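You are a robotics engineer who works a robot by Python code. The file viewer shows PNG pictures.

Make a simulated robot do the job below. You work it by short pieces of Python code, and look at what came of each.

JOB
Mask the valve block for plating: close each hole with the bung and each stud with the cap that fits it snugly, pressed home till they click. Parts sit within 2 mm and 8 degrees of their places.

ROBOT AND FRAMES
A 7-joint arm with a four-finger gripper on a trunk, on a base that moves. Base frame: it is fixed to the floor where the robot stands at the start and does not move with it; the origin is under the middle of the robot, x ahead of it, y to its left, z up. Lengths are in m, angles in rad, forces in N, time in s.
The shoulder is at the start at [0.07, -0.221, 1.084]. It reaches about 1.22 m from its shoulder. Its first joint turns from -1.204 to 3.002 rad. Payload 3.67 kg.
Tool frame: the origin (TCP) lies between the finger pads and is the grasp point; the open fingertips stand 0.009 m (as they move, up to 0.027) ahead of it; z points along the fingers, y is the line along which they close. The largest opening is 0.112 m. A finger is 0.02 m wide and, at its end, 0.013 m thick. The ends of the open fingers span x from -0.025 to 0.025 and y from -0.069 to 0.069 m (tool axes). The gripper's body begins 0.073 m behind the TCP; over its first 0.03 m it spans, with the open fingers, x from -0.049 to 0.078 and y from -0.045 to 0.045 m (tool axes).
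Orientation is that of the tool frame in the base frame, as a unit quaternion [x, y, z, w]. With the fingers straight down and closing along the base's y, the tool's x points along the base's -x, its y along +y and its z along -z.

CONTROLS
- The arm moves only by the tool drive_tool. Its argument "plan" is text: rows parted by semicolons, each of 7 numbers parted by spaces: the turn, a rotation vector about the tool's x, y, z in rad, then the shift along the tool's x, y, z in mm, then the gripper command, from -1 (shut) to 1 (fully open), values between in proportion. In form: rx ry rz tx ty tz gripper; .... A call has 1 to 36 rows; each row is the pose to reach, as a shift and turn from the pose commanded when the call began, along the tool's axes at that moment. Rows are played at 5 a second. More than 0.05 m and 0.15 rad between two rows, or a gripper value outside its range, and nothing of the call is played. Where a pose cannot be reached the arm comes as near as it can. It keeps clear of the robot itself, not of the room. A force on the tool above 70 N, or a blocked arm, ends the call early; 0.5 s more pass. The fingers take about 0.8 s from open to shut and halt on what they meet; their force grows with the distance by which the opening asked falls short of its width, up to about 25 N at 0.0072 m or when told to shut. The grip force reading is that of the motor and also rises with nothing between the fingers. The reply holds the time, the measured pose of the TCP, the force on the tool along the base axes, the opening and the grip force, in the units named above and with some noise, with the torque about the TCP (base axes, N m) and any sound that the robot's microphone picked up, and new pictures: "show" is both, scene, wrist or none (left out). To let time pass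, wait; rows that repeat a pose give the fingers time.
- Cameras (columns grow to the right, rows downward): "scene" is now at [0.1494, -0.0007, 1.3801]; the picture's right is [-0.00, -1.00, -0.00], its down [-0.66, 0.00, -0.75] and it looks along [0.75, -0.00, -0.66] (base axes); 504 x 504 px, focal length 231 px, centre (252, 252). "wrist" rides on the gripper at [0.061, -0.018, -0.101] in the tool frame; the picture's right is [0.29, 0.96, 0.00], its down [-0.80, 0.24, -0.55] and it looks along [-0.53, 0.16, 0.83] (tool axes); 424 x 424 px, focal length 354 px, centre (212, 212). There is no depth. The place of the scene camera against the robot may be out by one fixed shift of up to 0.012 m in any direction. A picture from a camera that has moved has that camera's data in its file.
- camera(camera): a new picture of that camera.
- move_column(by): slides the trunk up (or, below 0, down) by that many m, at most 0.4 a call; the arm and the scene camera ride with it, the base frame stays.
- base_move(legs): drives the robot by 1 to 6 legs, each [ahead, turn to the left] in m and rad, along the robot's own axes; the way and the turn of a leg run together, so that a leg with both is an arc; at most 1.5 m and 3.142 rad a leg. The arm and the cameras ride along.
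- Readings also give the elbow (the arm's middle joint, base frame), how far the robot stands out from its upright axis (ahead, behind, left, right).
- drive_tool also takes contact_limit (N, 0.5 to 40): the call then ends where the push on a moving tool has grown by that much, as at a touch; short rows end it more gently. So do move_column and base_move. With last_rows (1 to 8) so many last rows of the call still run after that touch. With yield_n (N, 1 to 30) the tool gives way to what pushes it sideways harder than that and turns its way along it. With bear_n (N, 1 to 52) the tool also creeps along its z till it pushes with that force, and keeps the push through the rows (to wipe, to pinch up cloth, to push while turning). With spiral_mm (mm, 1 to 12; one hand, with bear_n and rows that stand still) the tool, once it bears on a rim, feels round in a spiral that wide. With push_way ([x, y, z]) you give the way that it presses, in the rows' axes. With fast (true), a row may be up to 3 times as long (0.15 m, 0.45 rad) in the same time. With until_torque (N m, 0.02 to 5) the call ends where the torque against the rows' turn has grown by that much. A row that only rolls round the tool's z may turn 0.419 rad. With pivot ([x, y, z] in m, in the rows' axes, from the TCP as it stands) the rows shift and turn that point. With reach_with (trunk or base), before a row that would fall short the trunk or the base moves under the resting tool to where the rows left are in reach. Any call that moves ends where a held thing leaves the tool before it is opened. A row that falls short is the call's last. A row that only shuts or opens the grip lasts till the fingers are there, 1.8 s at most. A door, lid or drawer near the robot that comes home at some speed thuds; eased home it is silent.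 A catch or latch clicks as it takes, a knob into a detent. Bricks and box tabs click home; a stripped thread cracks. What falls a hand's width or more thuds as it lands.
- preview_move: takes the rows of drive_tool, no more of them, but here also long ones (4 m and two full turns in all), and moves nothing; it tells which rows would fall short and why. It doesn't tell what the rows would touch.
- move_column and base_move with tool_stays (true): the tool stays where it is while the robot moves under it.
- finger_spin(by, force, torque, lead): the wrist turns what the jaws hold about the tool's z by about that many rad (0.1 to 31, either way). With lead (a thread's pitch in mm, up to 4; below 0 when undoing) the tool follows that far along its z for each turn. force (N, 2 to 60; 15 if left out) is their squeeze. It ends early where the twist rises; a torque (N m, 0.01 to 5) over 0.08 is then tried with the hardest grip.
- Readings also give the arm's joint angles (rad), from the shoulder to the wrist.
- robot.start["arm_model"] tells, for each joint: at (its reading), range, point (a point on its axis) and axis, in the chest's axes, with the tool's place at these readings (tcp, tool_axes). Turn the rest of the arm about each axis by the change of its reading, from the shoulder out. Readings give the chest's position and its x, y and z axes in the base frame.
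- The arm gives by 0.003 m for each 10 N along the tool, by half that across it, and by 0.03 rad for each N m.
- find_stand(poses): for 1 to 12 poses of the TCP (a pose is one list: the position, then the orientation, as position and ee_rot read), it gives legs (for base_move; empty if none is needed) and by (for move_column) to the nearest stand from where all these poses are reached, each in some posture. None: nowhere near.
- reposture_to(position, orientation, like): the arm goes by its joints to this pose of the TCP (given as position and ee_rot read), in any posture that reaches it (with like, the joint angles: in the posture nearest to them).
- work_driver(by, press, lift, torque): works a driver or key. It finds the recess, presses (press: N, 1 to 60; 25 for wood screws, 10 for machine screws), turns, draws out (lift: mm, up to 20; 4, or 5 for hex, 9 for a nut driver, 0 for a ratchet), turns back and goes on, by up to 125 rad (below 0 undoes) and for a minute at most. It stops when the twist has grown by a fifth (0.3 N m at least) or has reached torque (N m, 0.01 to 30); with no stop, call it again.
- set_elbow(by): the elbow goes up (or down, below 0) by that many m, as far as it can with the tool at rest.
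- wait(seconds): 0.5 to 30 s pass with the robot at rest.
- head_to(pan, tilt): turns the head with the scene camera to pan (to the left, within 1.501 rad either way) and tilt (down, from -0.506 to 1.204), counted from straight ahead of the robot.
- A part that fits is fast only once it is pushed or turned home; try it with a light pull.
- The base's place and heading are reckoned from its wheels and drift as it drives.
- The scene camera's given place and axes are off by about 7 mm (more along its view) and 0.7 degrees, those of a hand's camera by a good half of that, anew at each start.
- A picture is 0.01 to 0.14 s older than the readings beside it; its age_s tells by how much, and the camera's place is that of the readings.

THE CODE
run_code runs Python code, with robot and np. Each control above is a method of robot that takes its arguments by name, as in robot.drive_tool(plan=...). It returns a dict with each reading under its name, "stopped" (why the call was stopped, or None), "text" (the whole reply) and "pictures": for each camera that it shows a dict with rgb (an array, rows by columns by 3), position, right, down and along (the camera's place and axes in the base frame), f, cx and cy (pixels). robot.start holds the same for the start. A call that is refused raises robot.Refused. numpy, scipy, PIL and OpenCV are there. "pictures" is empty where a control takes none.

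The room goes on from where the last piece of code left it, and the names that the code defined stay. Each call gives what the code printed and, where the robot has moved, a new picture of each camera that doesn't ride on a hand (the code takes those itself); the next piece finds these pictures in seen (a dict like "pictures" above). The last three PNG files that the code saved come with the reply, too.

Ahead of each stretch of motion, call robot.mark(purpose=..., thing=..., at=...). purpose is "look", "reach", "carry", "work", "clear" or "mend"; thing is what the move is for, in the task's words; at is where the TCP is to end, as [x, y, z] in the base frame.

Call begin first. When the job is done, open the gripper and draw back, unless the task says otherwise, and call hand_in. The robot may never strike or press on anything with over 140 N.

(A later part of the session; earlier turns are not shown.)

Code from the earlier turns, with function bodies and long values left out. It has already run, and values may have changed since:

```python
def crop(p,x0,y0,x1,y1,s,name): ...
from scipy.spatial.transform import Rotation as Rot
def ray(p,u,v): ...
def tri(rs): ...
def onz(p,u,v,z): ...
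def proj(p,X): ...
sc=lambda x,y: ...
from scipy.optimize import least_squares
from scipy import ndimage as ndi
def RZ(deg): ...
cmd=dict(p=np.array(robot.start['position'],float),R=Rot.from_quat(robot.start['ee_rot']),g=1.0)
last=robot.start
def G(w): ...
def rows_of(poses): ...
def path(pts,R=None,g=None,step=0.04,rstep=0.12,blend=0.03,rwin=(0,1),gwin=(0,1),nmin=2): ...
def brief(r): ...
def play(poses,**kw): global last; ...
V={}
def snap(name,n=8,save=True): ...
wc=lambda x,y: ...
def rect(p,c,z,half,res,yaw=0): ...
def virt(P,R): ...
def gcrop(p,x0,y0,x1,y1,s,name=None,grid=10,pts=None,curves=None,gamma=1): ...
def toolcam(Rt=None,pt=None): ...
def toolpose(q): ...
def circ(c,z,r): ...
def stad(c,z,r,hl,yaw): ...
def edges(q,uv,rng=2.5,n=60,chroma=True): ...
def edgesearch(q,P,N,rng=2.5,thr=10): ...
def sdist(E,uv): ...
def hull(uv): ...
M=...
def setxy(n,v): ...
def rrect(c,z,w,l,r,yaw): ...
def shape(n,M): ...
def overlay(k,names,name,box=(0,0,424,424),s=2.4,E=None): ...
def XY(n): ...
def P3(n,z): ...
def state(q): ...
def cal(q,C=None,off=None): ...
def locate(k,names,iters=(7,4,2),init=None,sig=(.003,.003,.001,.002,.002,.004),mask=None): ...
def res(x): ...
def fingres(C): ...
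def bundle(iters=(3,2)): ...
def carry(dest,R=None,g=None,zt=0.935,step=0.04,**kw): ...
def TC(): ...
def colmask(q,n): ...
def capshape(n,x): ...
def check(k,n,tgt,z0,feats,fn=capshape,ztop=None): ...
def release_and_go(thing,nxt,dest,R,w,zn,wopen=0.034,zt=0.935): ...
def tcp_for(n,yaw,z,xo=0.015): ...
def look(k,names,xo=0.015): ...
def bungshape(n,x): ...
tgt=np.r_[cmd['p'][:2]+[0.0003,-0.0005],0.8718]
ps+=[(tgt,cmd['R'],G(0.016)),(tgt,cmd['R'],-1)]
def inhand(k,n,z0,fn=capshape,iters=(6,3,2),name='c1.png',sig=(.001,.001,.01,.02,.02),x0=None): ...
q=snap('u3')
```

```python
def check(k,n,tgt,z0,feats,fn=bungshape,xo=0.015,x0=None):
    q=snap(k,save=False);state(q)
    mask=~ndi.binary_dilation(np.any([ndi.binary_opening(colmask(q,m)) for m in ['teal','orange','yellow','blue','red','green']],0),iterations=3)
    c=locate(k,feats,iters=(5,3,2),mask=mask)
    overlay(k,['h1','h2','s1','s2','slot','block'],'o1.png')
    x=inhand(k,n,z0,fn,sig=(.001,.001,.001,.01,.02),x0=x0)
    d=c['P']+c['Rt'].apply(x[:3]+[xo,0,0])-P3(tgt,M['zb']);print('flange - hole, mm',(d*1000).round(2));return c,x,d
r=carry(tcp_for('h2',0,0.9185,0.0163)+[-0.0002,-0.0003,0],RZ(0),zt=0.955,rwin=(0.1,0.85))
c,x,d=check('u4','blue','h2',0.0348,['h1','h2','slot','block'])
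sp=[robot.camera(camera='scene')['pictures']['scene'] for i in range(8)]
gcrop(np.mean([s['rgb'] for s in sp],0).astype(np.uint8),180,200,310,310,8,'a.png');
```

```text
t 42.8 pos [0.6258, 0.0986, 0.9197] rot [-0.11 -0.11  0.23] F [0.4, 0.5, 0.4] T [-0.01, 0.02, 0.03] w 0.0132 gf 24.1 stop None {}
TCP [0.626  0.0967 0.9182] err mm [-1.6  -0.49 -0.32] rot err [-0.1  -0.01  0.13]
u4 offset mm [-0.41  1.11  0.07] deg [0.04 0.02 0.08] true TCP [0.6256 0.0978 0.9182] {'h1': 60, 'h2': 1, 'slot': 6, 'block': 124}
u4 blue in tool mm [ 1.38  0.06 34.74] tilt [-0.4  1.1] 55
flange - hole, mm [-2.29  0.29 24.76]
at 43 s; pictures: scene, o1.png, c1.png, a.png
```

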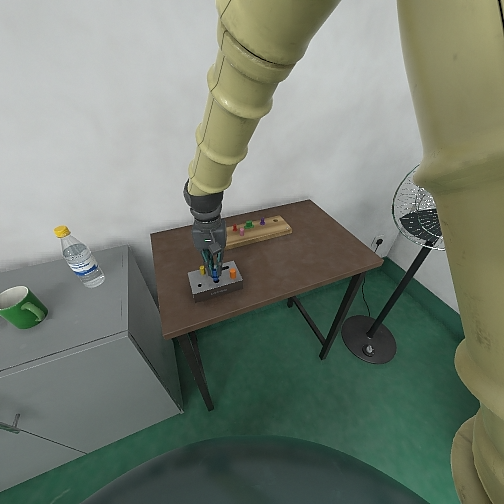

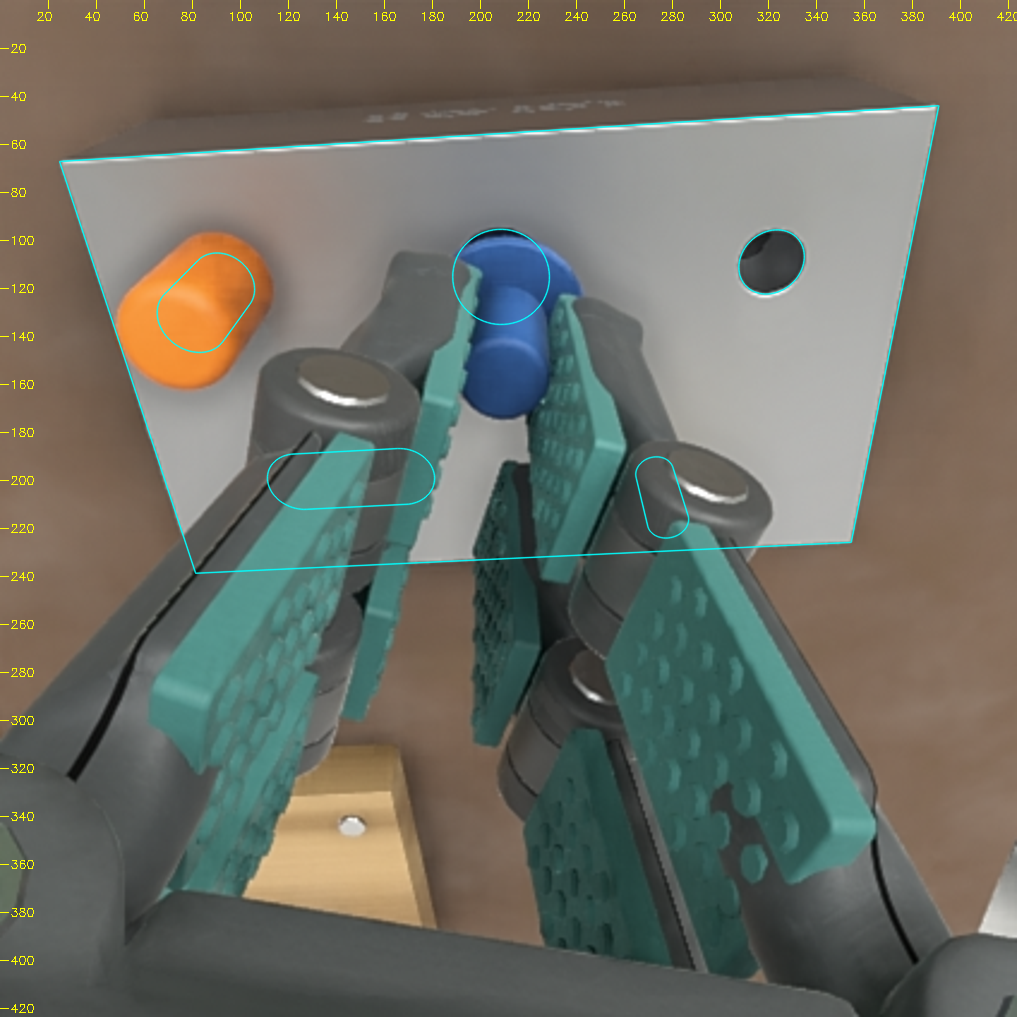

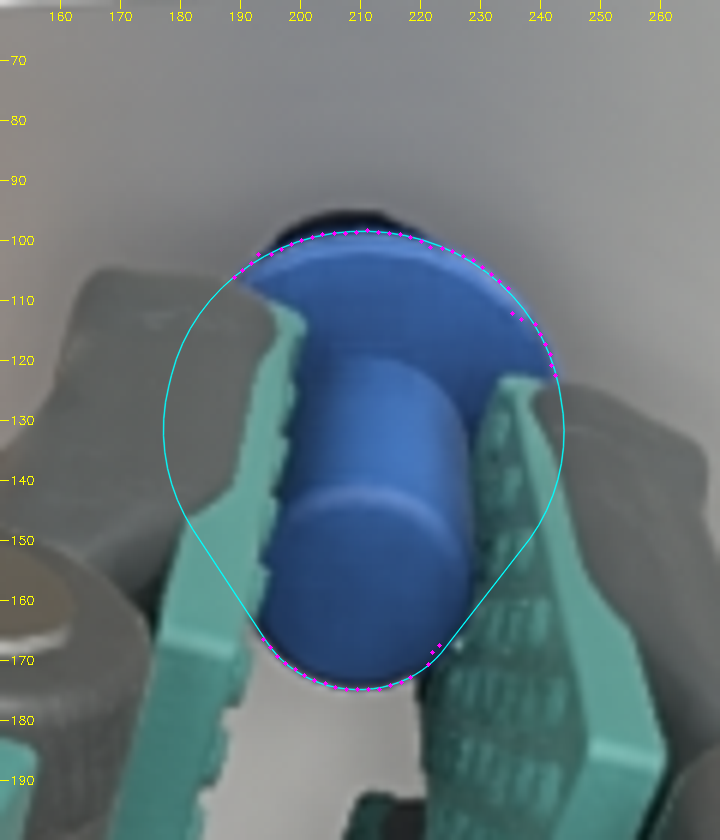

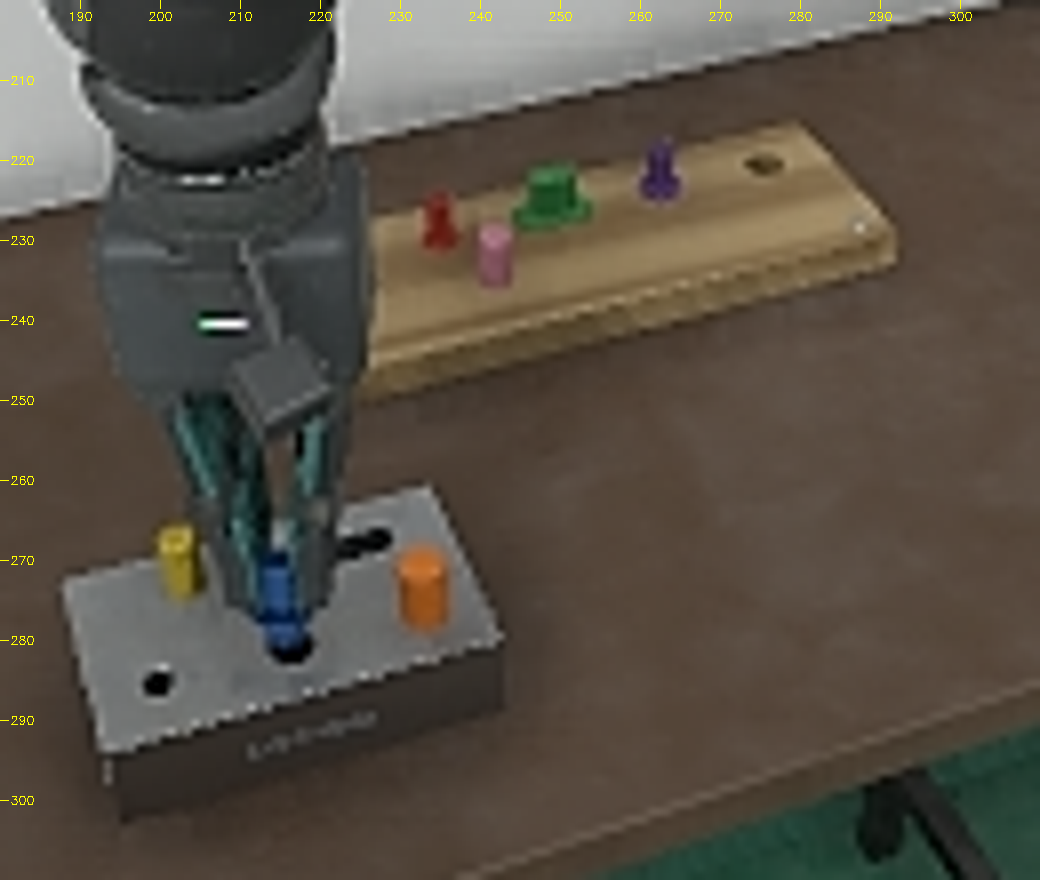

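```python
r=play(path([cmd['p']+[0.0015,-0.0003,-0.0075]],step=0.006))
c,x,d=check('u5','blue','h2',0.0348,['h1','block'])
```

```text
t 43.7 pos [0.6284, 0.099, 0.9114] rot [-0.11 -0.11  0.23] F [0.3, 0.1, -1.4] T [0.02, 0.01, 0.0] w 0.0132 gf 25.4 stop None {}
TCP [0.628  0.0965 0.9104] err mm [-1.05 -0.34 -0.58] rot err [-0.16  0.03  0.09]
u5 offset mm [-0.07  1.89  0.75] deg [0.07 0.01 0.12] true TCP [0.6279 0.0984 0.9112] {'h1': 60, 'block': 122}
u5 blue in tool mm [ 1.41  0.04 34.75] tilt [-0.3  1.2] 50
flange - hole, mm [ 0.04  0.87 17.69]
at 44 s; pictures: scene, o1.png, c1.png
```

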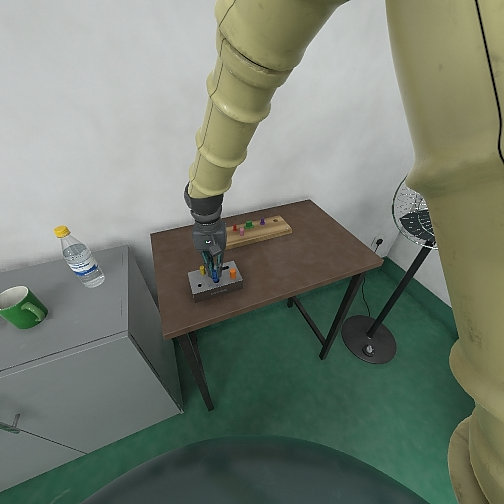

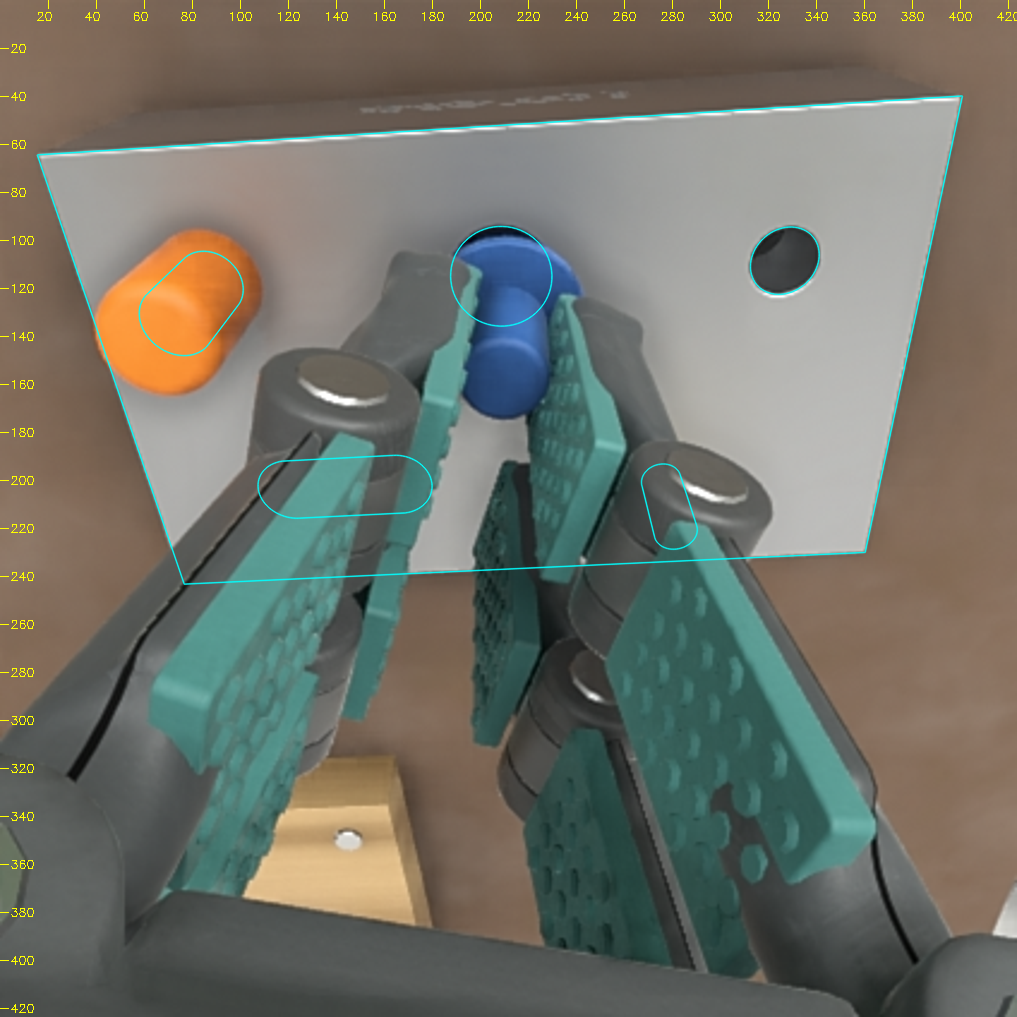

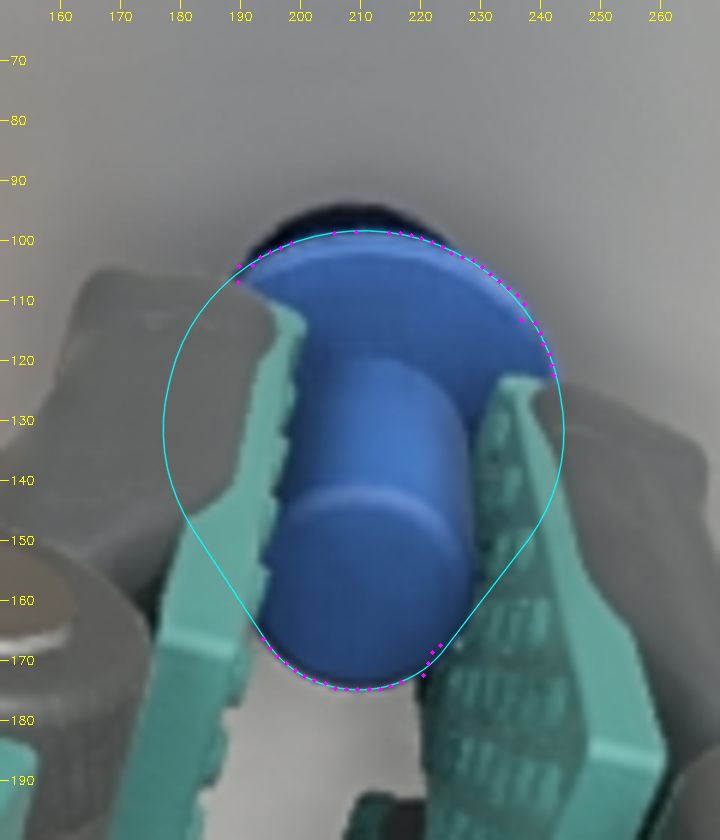

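```python
robot.mark(purpose='work',thing='blue bung',at=tcp_for('h2',0,0.894,0.0163).tolist())
a=cmd['p']+[0.0,-0.0008,0]
ps=[(np.r_[a[:2],z],cmd['R'],-1) for z in [0.9095,0.9075,0.9055,0.903,0.900,0.897,0.894,0.8915,0.889,0.887]]
r=play(ps,contact_limit=24)
c,x,d=check('u6','blue','h2',0.0348,['h1','block'])
```

```text
t 45.8 pos [0.6285, 0.0965, 0.8947] rot [0.11 0.34 0.11] F [-1.4, 0.5, 18.1] T [0.0, 0.27, -0.03] w 0.0132 gf 24.8 stop None {'heard': 'snap'}
TCP [0.6278 0.0972 0.895 ] err mm [-1.27  1.17  8.04] rot err [-0.1   0.31  0.17]
u6 offset mm [ 0.36 -0.02 -0.96] deg [ 0.05 -0.03  0.04] true TCP [0.6282 0.0972 0.8941] {'h1': 60, 'block': 114}
u6 blue in tool mm [ 0.69  0.06 34.92] tilt [-0.1  0.1] 45
flange - hole, mm [ 0.84 -0.28  0.49]
at 46 s; pictures: scene, o1.png, c1.png
```

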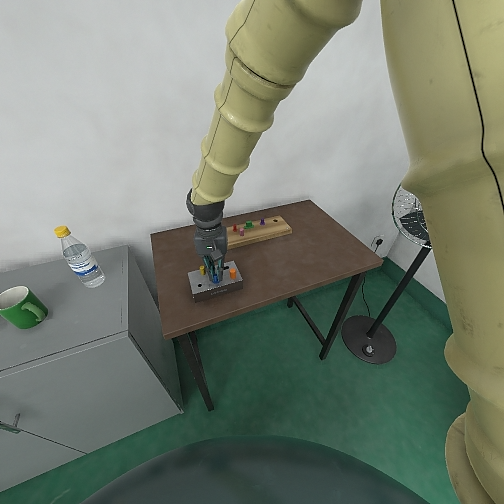

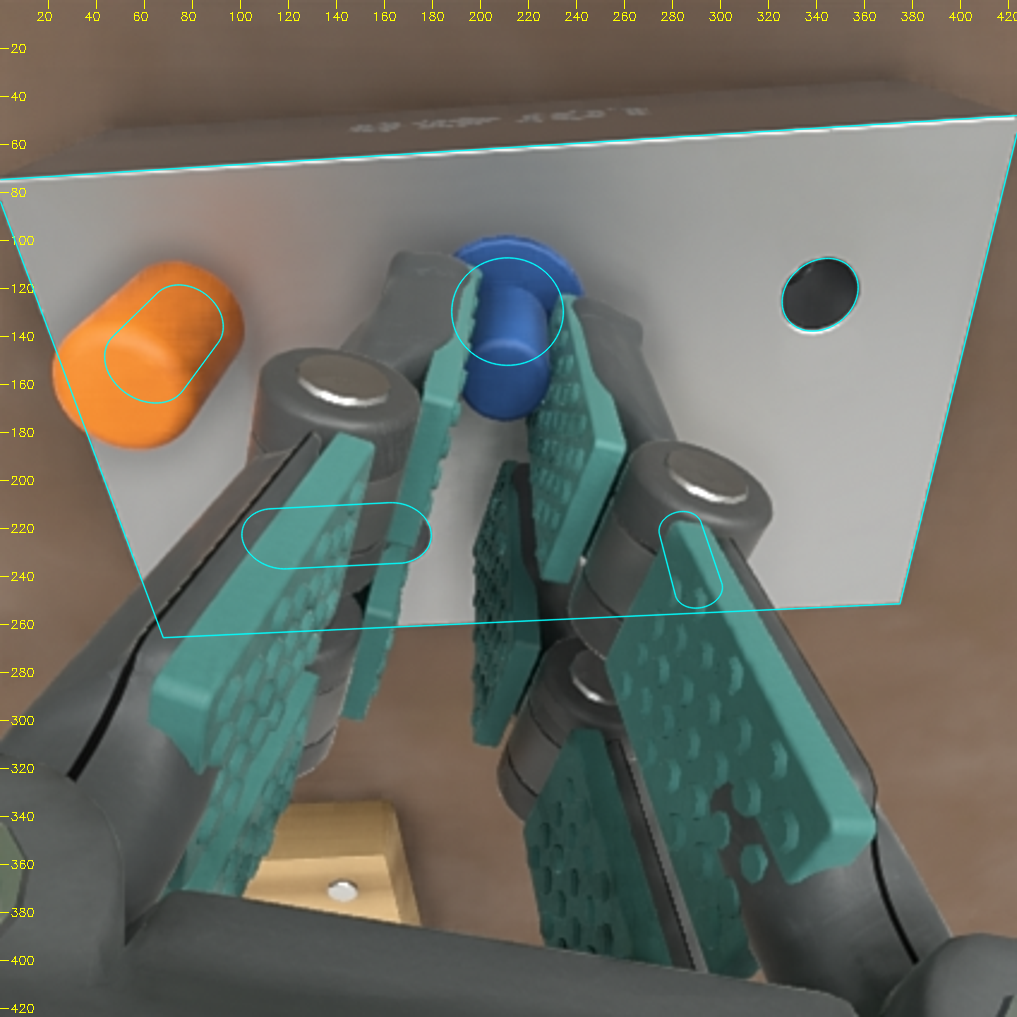

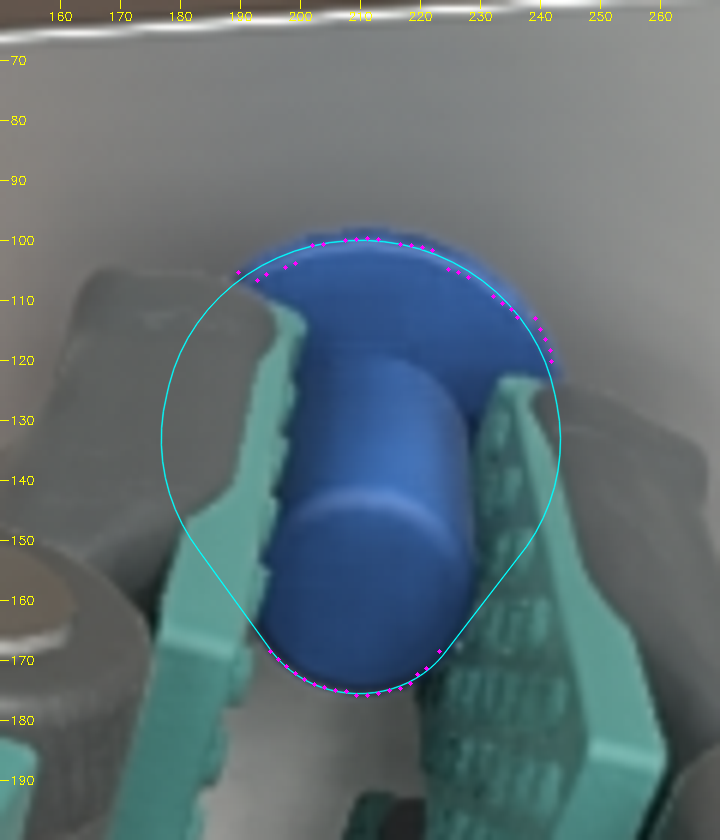

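```python
def pull(zs,dxy=(-0.0005,0.0002)):
    a=cmd['p'][:2]+dxy;z0=last['position'][2]
    r=play([(np.r_[a,z],cmd['R'],-1) for z in zs])
    ok=r['wrist_force'][2]<-3 and r['position'][2]-z0<0.001;print('holds',ok);return ok
if pull([0.892,0.8955,0.8972]):
    r=release_and_go('blue bung','red bung',tcp_for('red',35,0.898),RZ(35),0.030,0.8952,wopen=0.024,zt=0.945)
    c,d=look('d1',['red','pink','green'])
```

```text
t 46.5 pos [0.6281, 0.0965, 0.8947] rot [ 0.11 -0.11  0.11] F [-0.1, 1.5, -7.4] T [0.03, -0.1, -0.05] w 0.0132 gf 24.9 stop None {}
holds True
t 47.2 pos [0.6275, 0.0969, 0.8961] rot [ 0.11 -0.23  0.11] F [0.0, -0.4, -0.2] T [0.0, 0.01, 0.04] w 0.0241 gf 0.0 stop None {}
t 50.3 pos [0.9114, 0.0617, 0.8963] rot [ 0.03  0.11 35.02] F [0.7, 0.7, 0.1] T [-0.05, -0.02, 0.01] w 0.0297 gf 0.0 stop None {}
TCP [0.9121 0.0605 0.8961] err mm [ 1.13 -0.45 -1.94] rot err [-0.11 -0.08  0.03]
d1 offset mm [ 0.69 -0.66 -0.08] deg [-0.04  0.02  0.  ] true TCP [0.9128 0.0599 0.896 ] {'red': 57, 'pink': 35, 'green': 48}
part - grasp point mm [-1.85  1.16]
at 50 s; pictures: scene, o1.png
```

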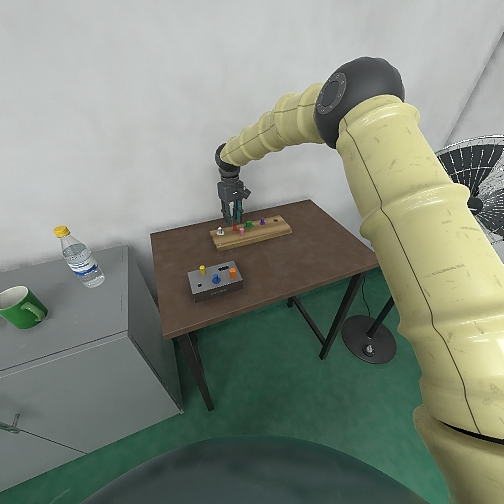

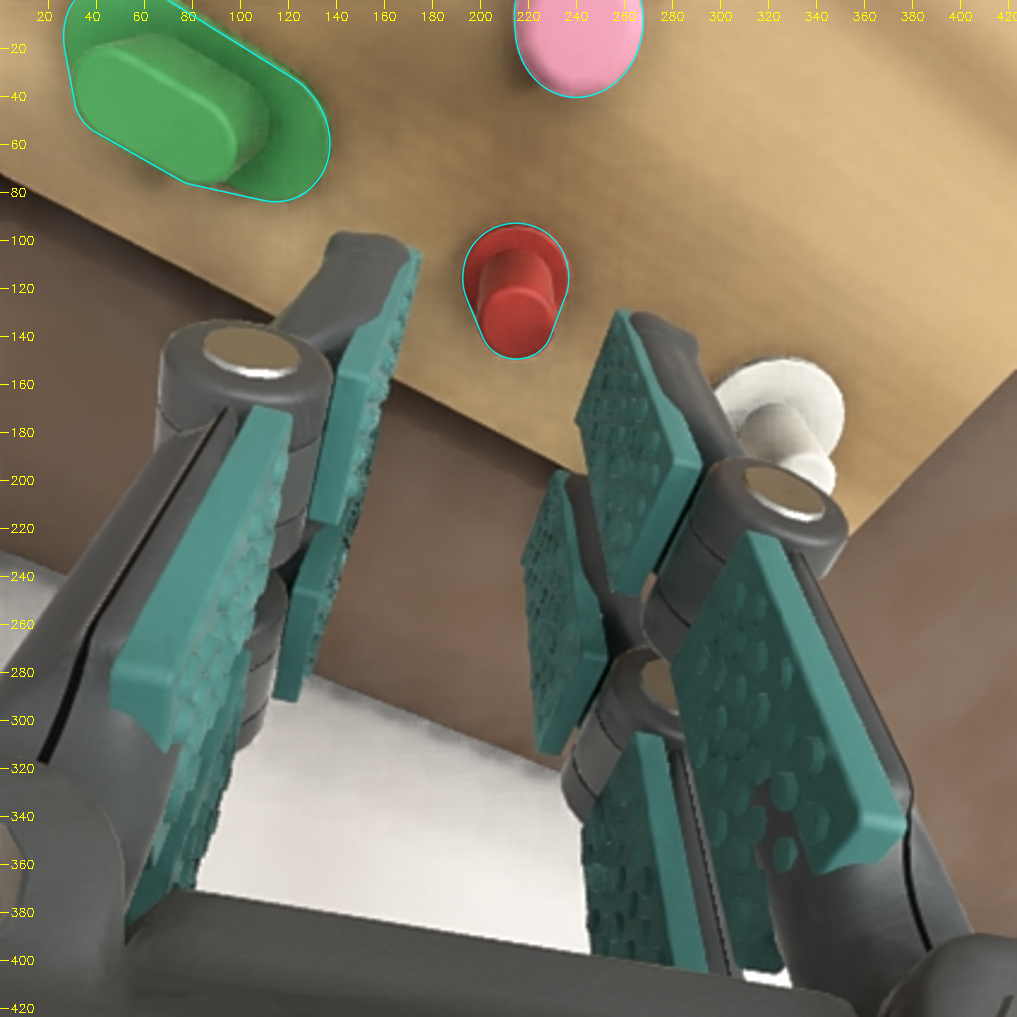

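```python
tgt=np.r_[cmd['p'][:2]+[-0.0007,0.0007],0.8722]
robot.mark(purpose='reach',thing='red bung',at=tgt.tolist())
ps=path([tgt],g=G(0.024),step=0.008)
ps+=[(tgt,cmd['R'],G(0.016)),(tgt,cmd['R'],-1)]
r=play(ps)
q=snap('d2');state(q);x=inhand('d2','red',0.034,bungshape)
```

```text
t 52.2 pos [0.9108, 0.0636, 0.8727] rot [ 0.03  0.11 35.02] F [0.3, 0.6, 0.7] T [0.0, -0.01, 0.01] w 0.0132 gf 24.6 stop None {}
TCP [0.9105 0.0616 0.8731] err mm [ 0.28 -0.07  0.94] rot err [-0.06  0.01  0.02]
d2 red in tool mm [-1.1   0.53 36.67] tilt [ 0.9 -1.1] 49
at 52 s; pictures: scene, d2.png, c1.png
```

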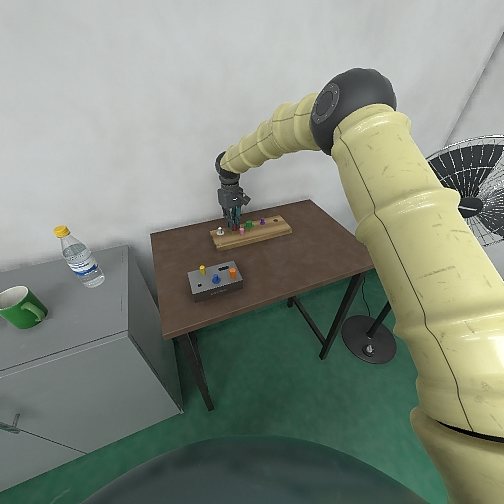

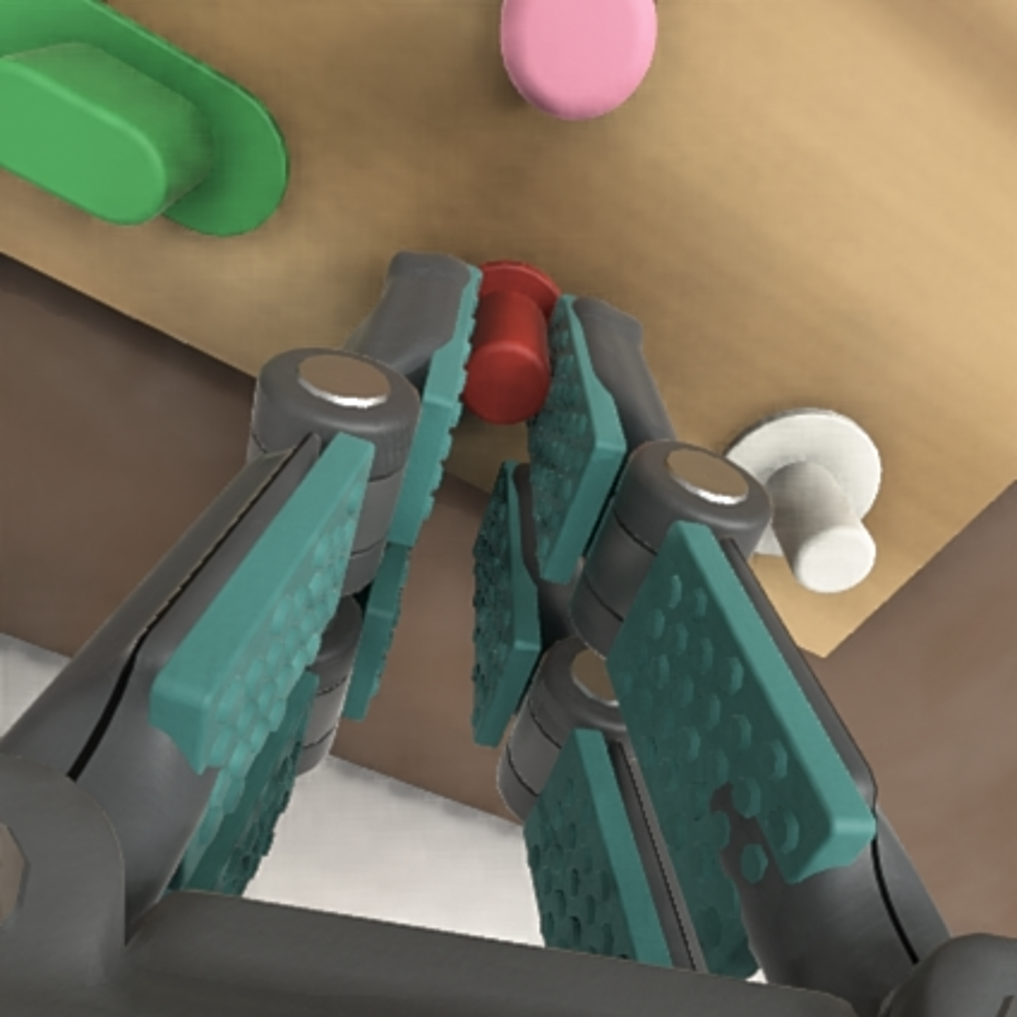

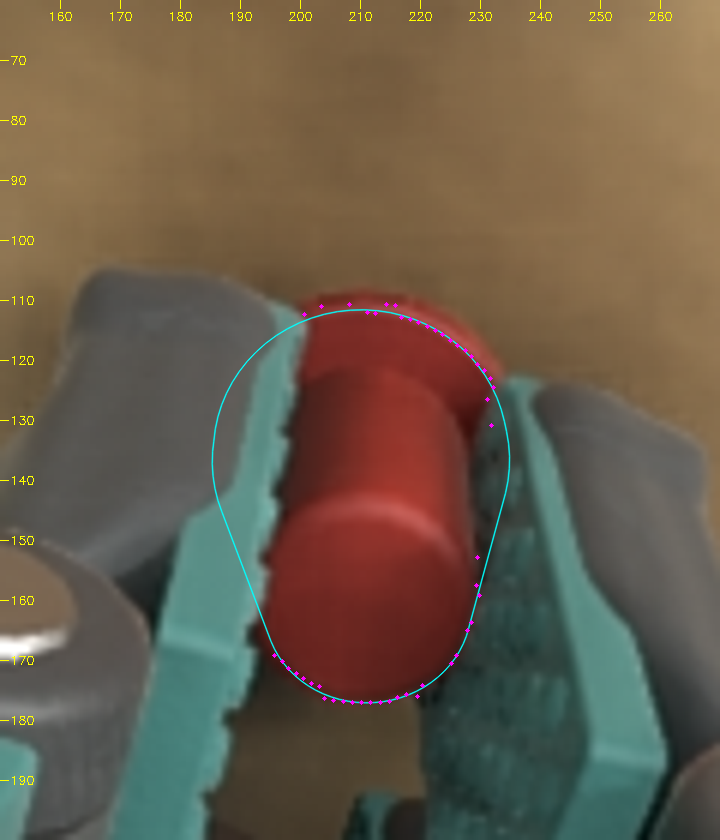

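```python
def carry2(dest,R,zt=0.955,vmax=0.04,acc=0.005):
    a=cmd['p'];dest=np.array(dest,float)
    D=path([[a[0],a[1],zt],[dest[0],dest[1],zt],dest],R,None,step=0.0005,blend=0.03)
    Pd=np.array([a]+[p_[0] for p_ in D]);L=np.r_[0,np.cumsum(np.linalg.norm(np.diff(Pd,axis=0),axis=1)+1e-12)]
    s=np.linspace(0,L[-1],4001);sm=(s[1:]+s[:-1])/2;v=np.minimum(vmax,np.minimum(np.sqrt(2*acc*0.6*sm),np.sqrt(2*acc*1.6*(L[-1]-sm))));T=np.r_[0,np.cumsum(np.diff(s)/v)]
    n=int(np.ceil(T[-1]));rv=(cmd['R'].inv()*R).as_rotvec();out=[]
    for k in range(1,n+1):
        sk=np.interp(T[-1]*k/n,T,s);u=np.clip((sk-0.04)/(L[-1]-0.07),0,1)
        out.append((np.array([np.interp(sk,L,Pd[:,j]) for j in range(3)]),cmd['R']*Rot.from_rotvec(rv*u),cmd['g']))
    return play(out)
_inh=inhand
def inhand(k,n,z0,fn=capshape,**kw):
    q=V[k];F=q['F'];q['F']=F/(F.sum(2,keepdims=True)+15)*500
    try: return _inh(k,n,z0,fn,**kw)
    finally: q['F']=F
x=inhand('d2','red',0.0345,bungshape,sig=(.001,.001,.001,.01,.02),name='c2.png')
x=inhand('u6','blue',0.0348,bungshape,sig=(.001,.001,.001,.01,.02),name=None)
robot.mark(purpose='carry',thing='red bung',at=tcp_for('h1',62,0.894,0.0156).tolist())
r=carry2(tcp_for('h1',62,0.9165,0.0156)+[0.0008,-0.0005,0],RZ(62))
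c,x,d=check('d3','red','h1',0.0345,['block'])
```

```text
d2 red in tool mm [ 0.88 -0.15 33.82] tilt [0.9 0.6] 54
u6 blue in tool mm [ 1.67  0.09 34.23] tilt [-0.1  1.4] 54
t 56.7 pos [0.6027, 0.1581, 0.9163] rot [-0.04  0.16 62.1 ] F [-0.3, -0.6, 0.0] T [0.01, -0.04, 0.02] w 0.0132 gf 25.0 stop None {}
TCP [0.6022 0.1576 0.9143] err mm [-0.21 -0.33 -2.18] rot err [-0.19 -0.12  0.12]
d3 offset mm [-0.32  0.63 -0.27] deg [ 0.    0.01 -0.01] true TCP [0.6018 0.1583 0.914 ] {'block': 33}
d3 red in tool mm [ 1.73 -0.61 33.12] tilt [1.7 1.3] 58
flange - hole, mm [ 0.38 -1.61 22.21]
at 57 s; pictures: scene, c2.png, o1.png, c1.png
```

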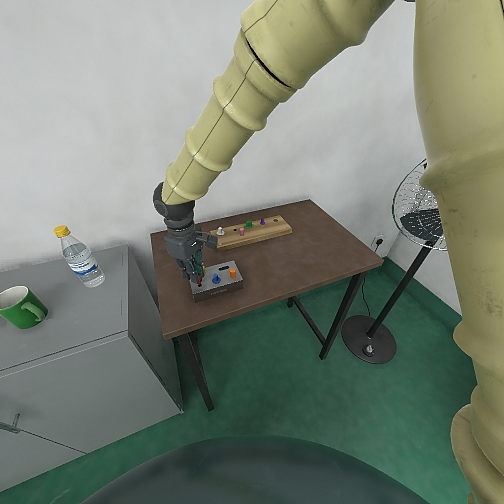

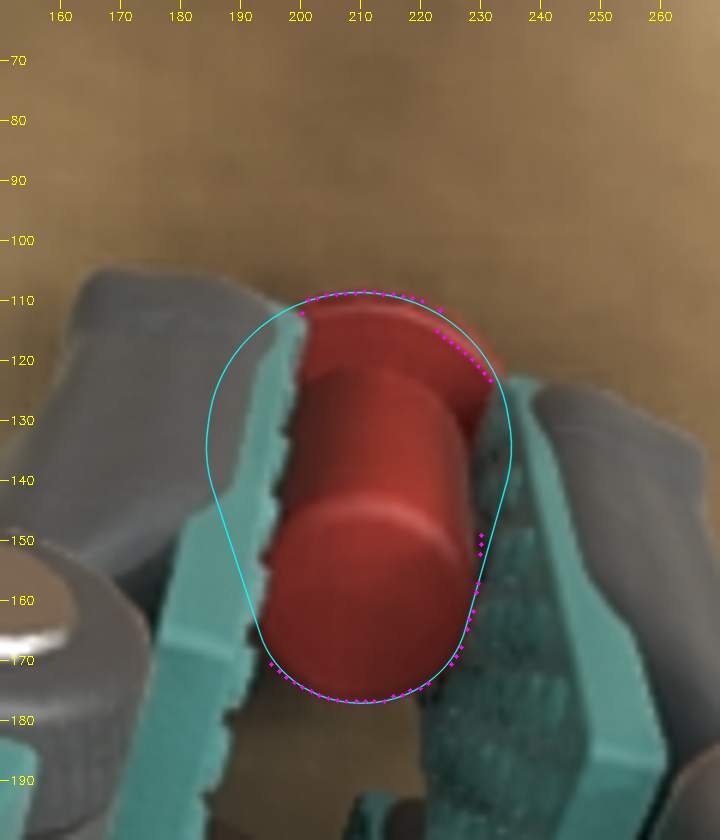

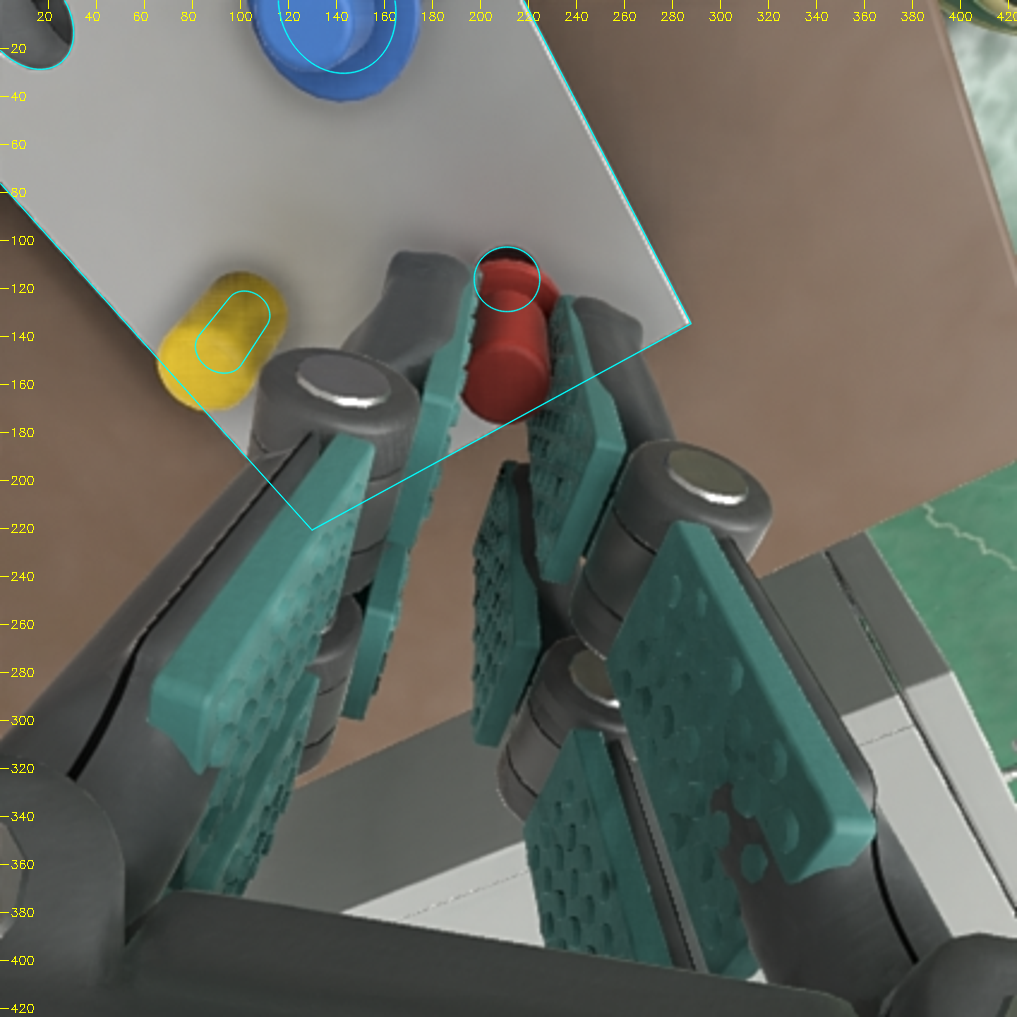

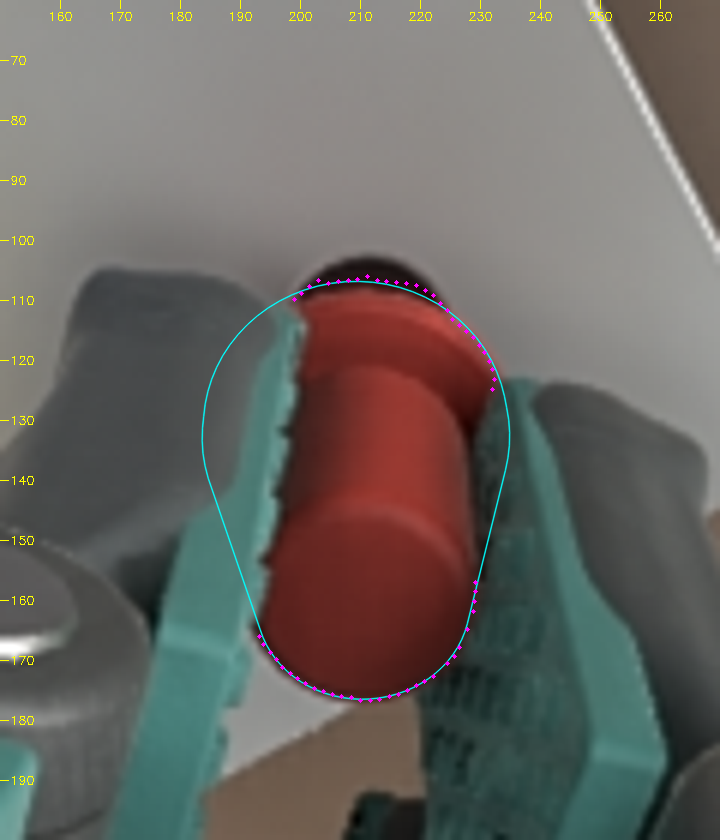

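```python
inhand=_inh
x=inhand('d3','red',0.0345,bungshape,sig=(.001,.0004,.0005,.005,.02),iters=(2,1.5),x0=np.array([.0008,.0001,.0345,0,0.01]))
def blockmask(q): return ~ndi.binary_dilation(np.any([ndi.binary_opening(colmask(q,m)) for m in ['teal','orange','yellow','blue','red','green']],0),iterations=2)
c=locate('d3',['block','h1','slot'],iters=(2,2),init=V['d3']['off'],mask=blockmask(V['d3']))
xr=x.copy();print((c['P']+c['Rt'].apply(x[:3]+[.015,0,0])-P3('h1',M['zb']))*1000)
overlay('d3',['block','h1','slot'],'o1.png',(0,0,320,200),3.2,E=V['d3']['E']);
```

```text
d3 red in tool mm [ 1.06 -0.01 34.22] tilt [0.2 1.6] 54
d3 offset mm [-0.33  0.66 -0.27] deg [ 0.    0.   -0.03] true TCP [0.6018 0.1583 0.914 ] {'block': 34, 'h1': 17, 'slot': 9}
[ 0.1484 -0.7029 21.1149]
at 57 s; pictures: c1.png, o1.png
```

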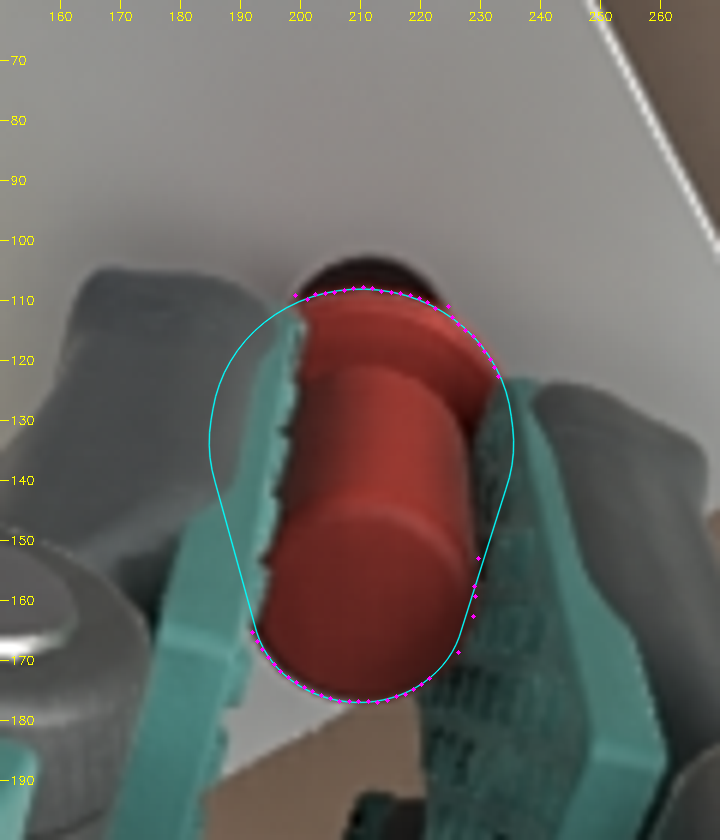

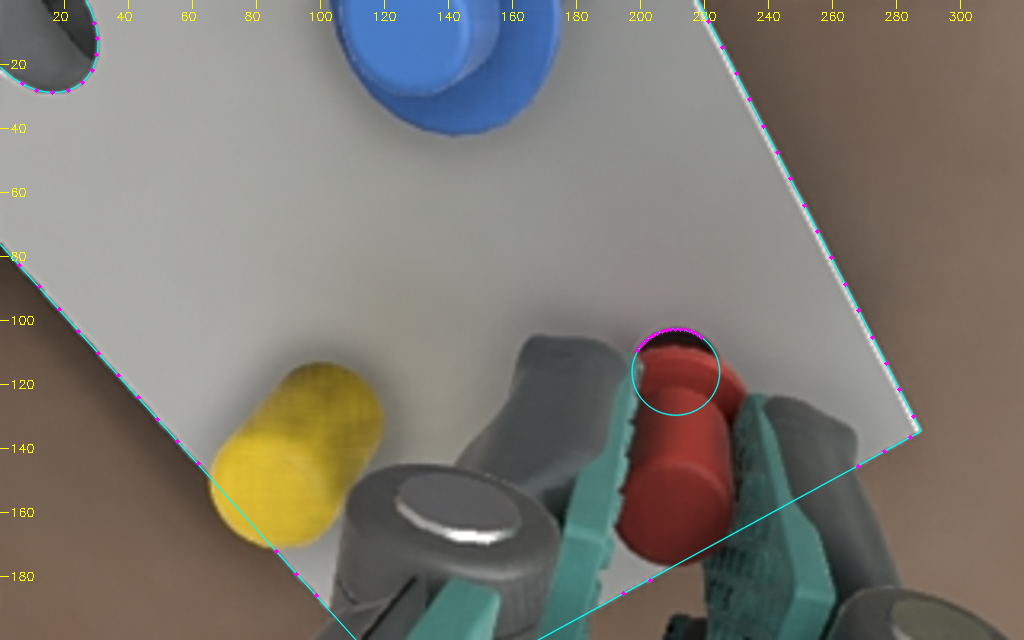

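```python
robot.mark(purpose='work',thing='red bung',at=tcp_for('h1',62,0.893,0.016).tolist())
a=cmd['p']+[-0.0001,0.0004,0]
ps=[(np.r_[a[:2],z],cmd['R'],-1) for z in [0.914,0.911,0.908,0.9055,0.903,0.900,0.897,0.894,0.8915,0.889,0.887]]
r=play(ps,contact_limit=24)
c,x,d=check('d4','red','h1',0.0345,['block','slot'],x0=xr)
```

```text
t 59.1 pos [0.602, 0.1589, 0.8945] rot [ 0.04  0.51 62.01] F [-4.1, -2.9, 16.7] T [-0.3, 0.27, -0.03] w 0.0132 gf 25.0 stop None {'heard': 'snap'}
TCP [0.6019 0.1574 0.894 ] err mm [-0.32 -0.94  7.03] rot err [-0.59  0.15  0.08]
d4 offset mm [ 0.02  1.52 -0.98] deg [ 0.01  0.02 -0.08] true TCP [0.602  0.1589 0.893 ] {'block': 26, 'slot': 0}
d4 red in tool mm [ 0.87 -0.08 34.25] tilt [0.7 1.2] 51
flange - hole, mm [ 0.24 -0.14  0.22]
at 59 s; pictures: scene, o1.png, c1.png
```

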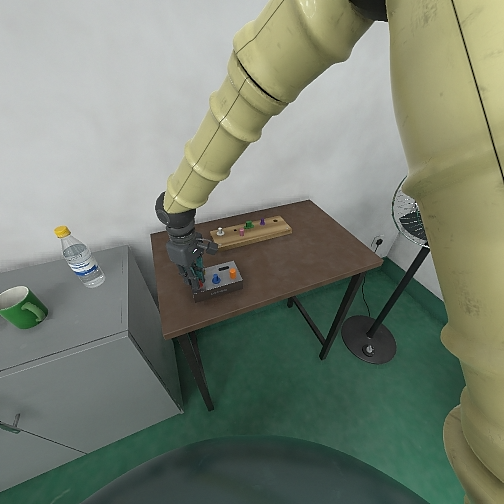

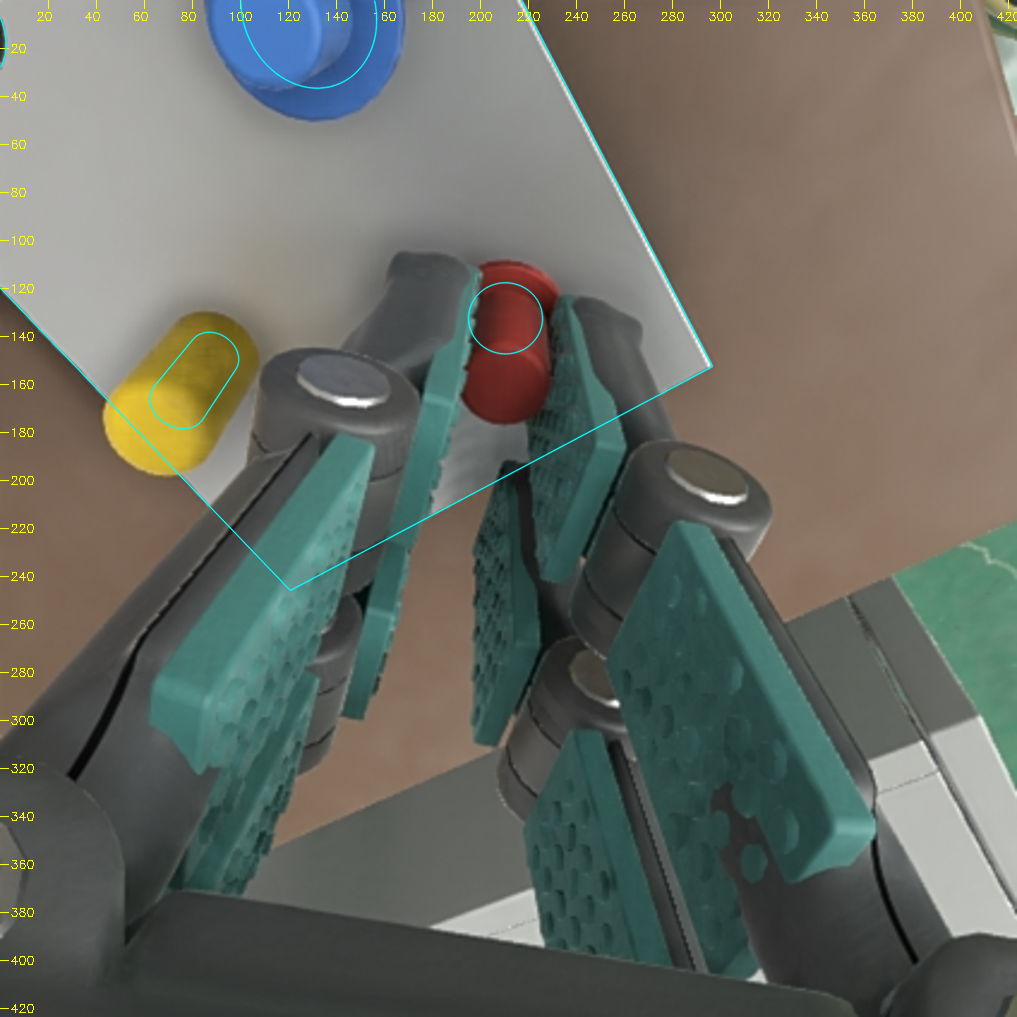

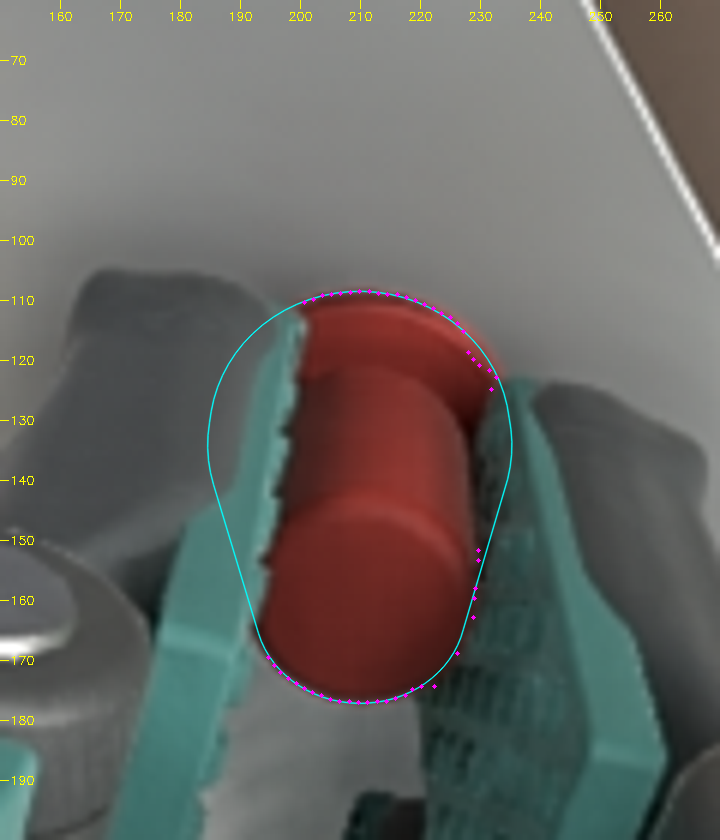

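```python
if pull([0.8915,0.8948,0.8962],(-0.0006,-0.0003)):
    r=release_and_go('red bung','green slot bung',tcp_for('green',110.3,0.900,0.013),RZ(110.3),0.026,0.8945,wopen=0.026,zt=0.945)
    c,d=look('g1',['green','purple','pink'],xo=0.013)
    print(r['text'])
```

```text
t 60.1 pos [0.6014, 0.1589, 0.8934] rot [-0.28 -0.24 62.16] F [3.9, 1.2, -8.0] T [0.13, -0.21, 0.07] w 0.0132 gf 25.1 stop None {}
holds True
t 61.0 pos [0.601, 0.1592, 0.8968] rot [ 0.1  -0.06 62.26] F [-0.1, 0.4, -0.3] T [0.04, 0.0, 0.01] w 0.0255 gf 0.1 stop None {}
t 64.5 pos [0.9163, 0.0079, 0.9007] rot [  0.07  -0.09 110.52] F [-1.2, 0.3, 0.8] T [-0.01, -0.03, 0.01] w 0.0255 gf 0.1 stop None {}
TCP [0.9155 0.0075 0.9005] err mm [-0.39 -1.16  0.46] rot err [0.01 0.07 0.08]
g1 offset mm [ 1.64 -1.07 -0.85] deg [0.01 0.01 0.07] true TCP [0.9171 0.0065 0.8996] {'green': 58, 'purple': 8, 'pink': 0}
part - grasp point mm [-1.25  2.21]
time: 64.5
position: [0.9163, 0.0079, 0.9007]
ee_rot: [0.822, -0.57, -0.001, 0.0]
wrist_force: [-1.2, 0.3, 0.8]
torque: [-0.01, -0.03, 0.01]
width: 0.0255
grasp_force: 0.1
joint angles: [2.023, 0.115, 0.756, 1.155, -0.787, -1.168, -1.248]
elbow: [0.5511, -0.2554, 1.2873]
joints allow a turn about the tool's z of: [4.189, -1.92]
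trunk travel left (down, up): [-0.532, 0.308]
robot x, y, heading: [-0.0003, 0.0019, -0.0]
stands out: [0.982, 0.28, 0.3, 0.352]
chest position: [-0.0006, -0.0002, 1.0844]
chest axes: [[1.0, -0.0001, 0.0], [0.0001, 1.0, 0.0], [0.0, 0.0, 1.0]]
head pan, tilt: [-0.002, 0.723]
at 64 s; pictures: scene, o1.png
```

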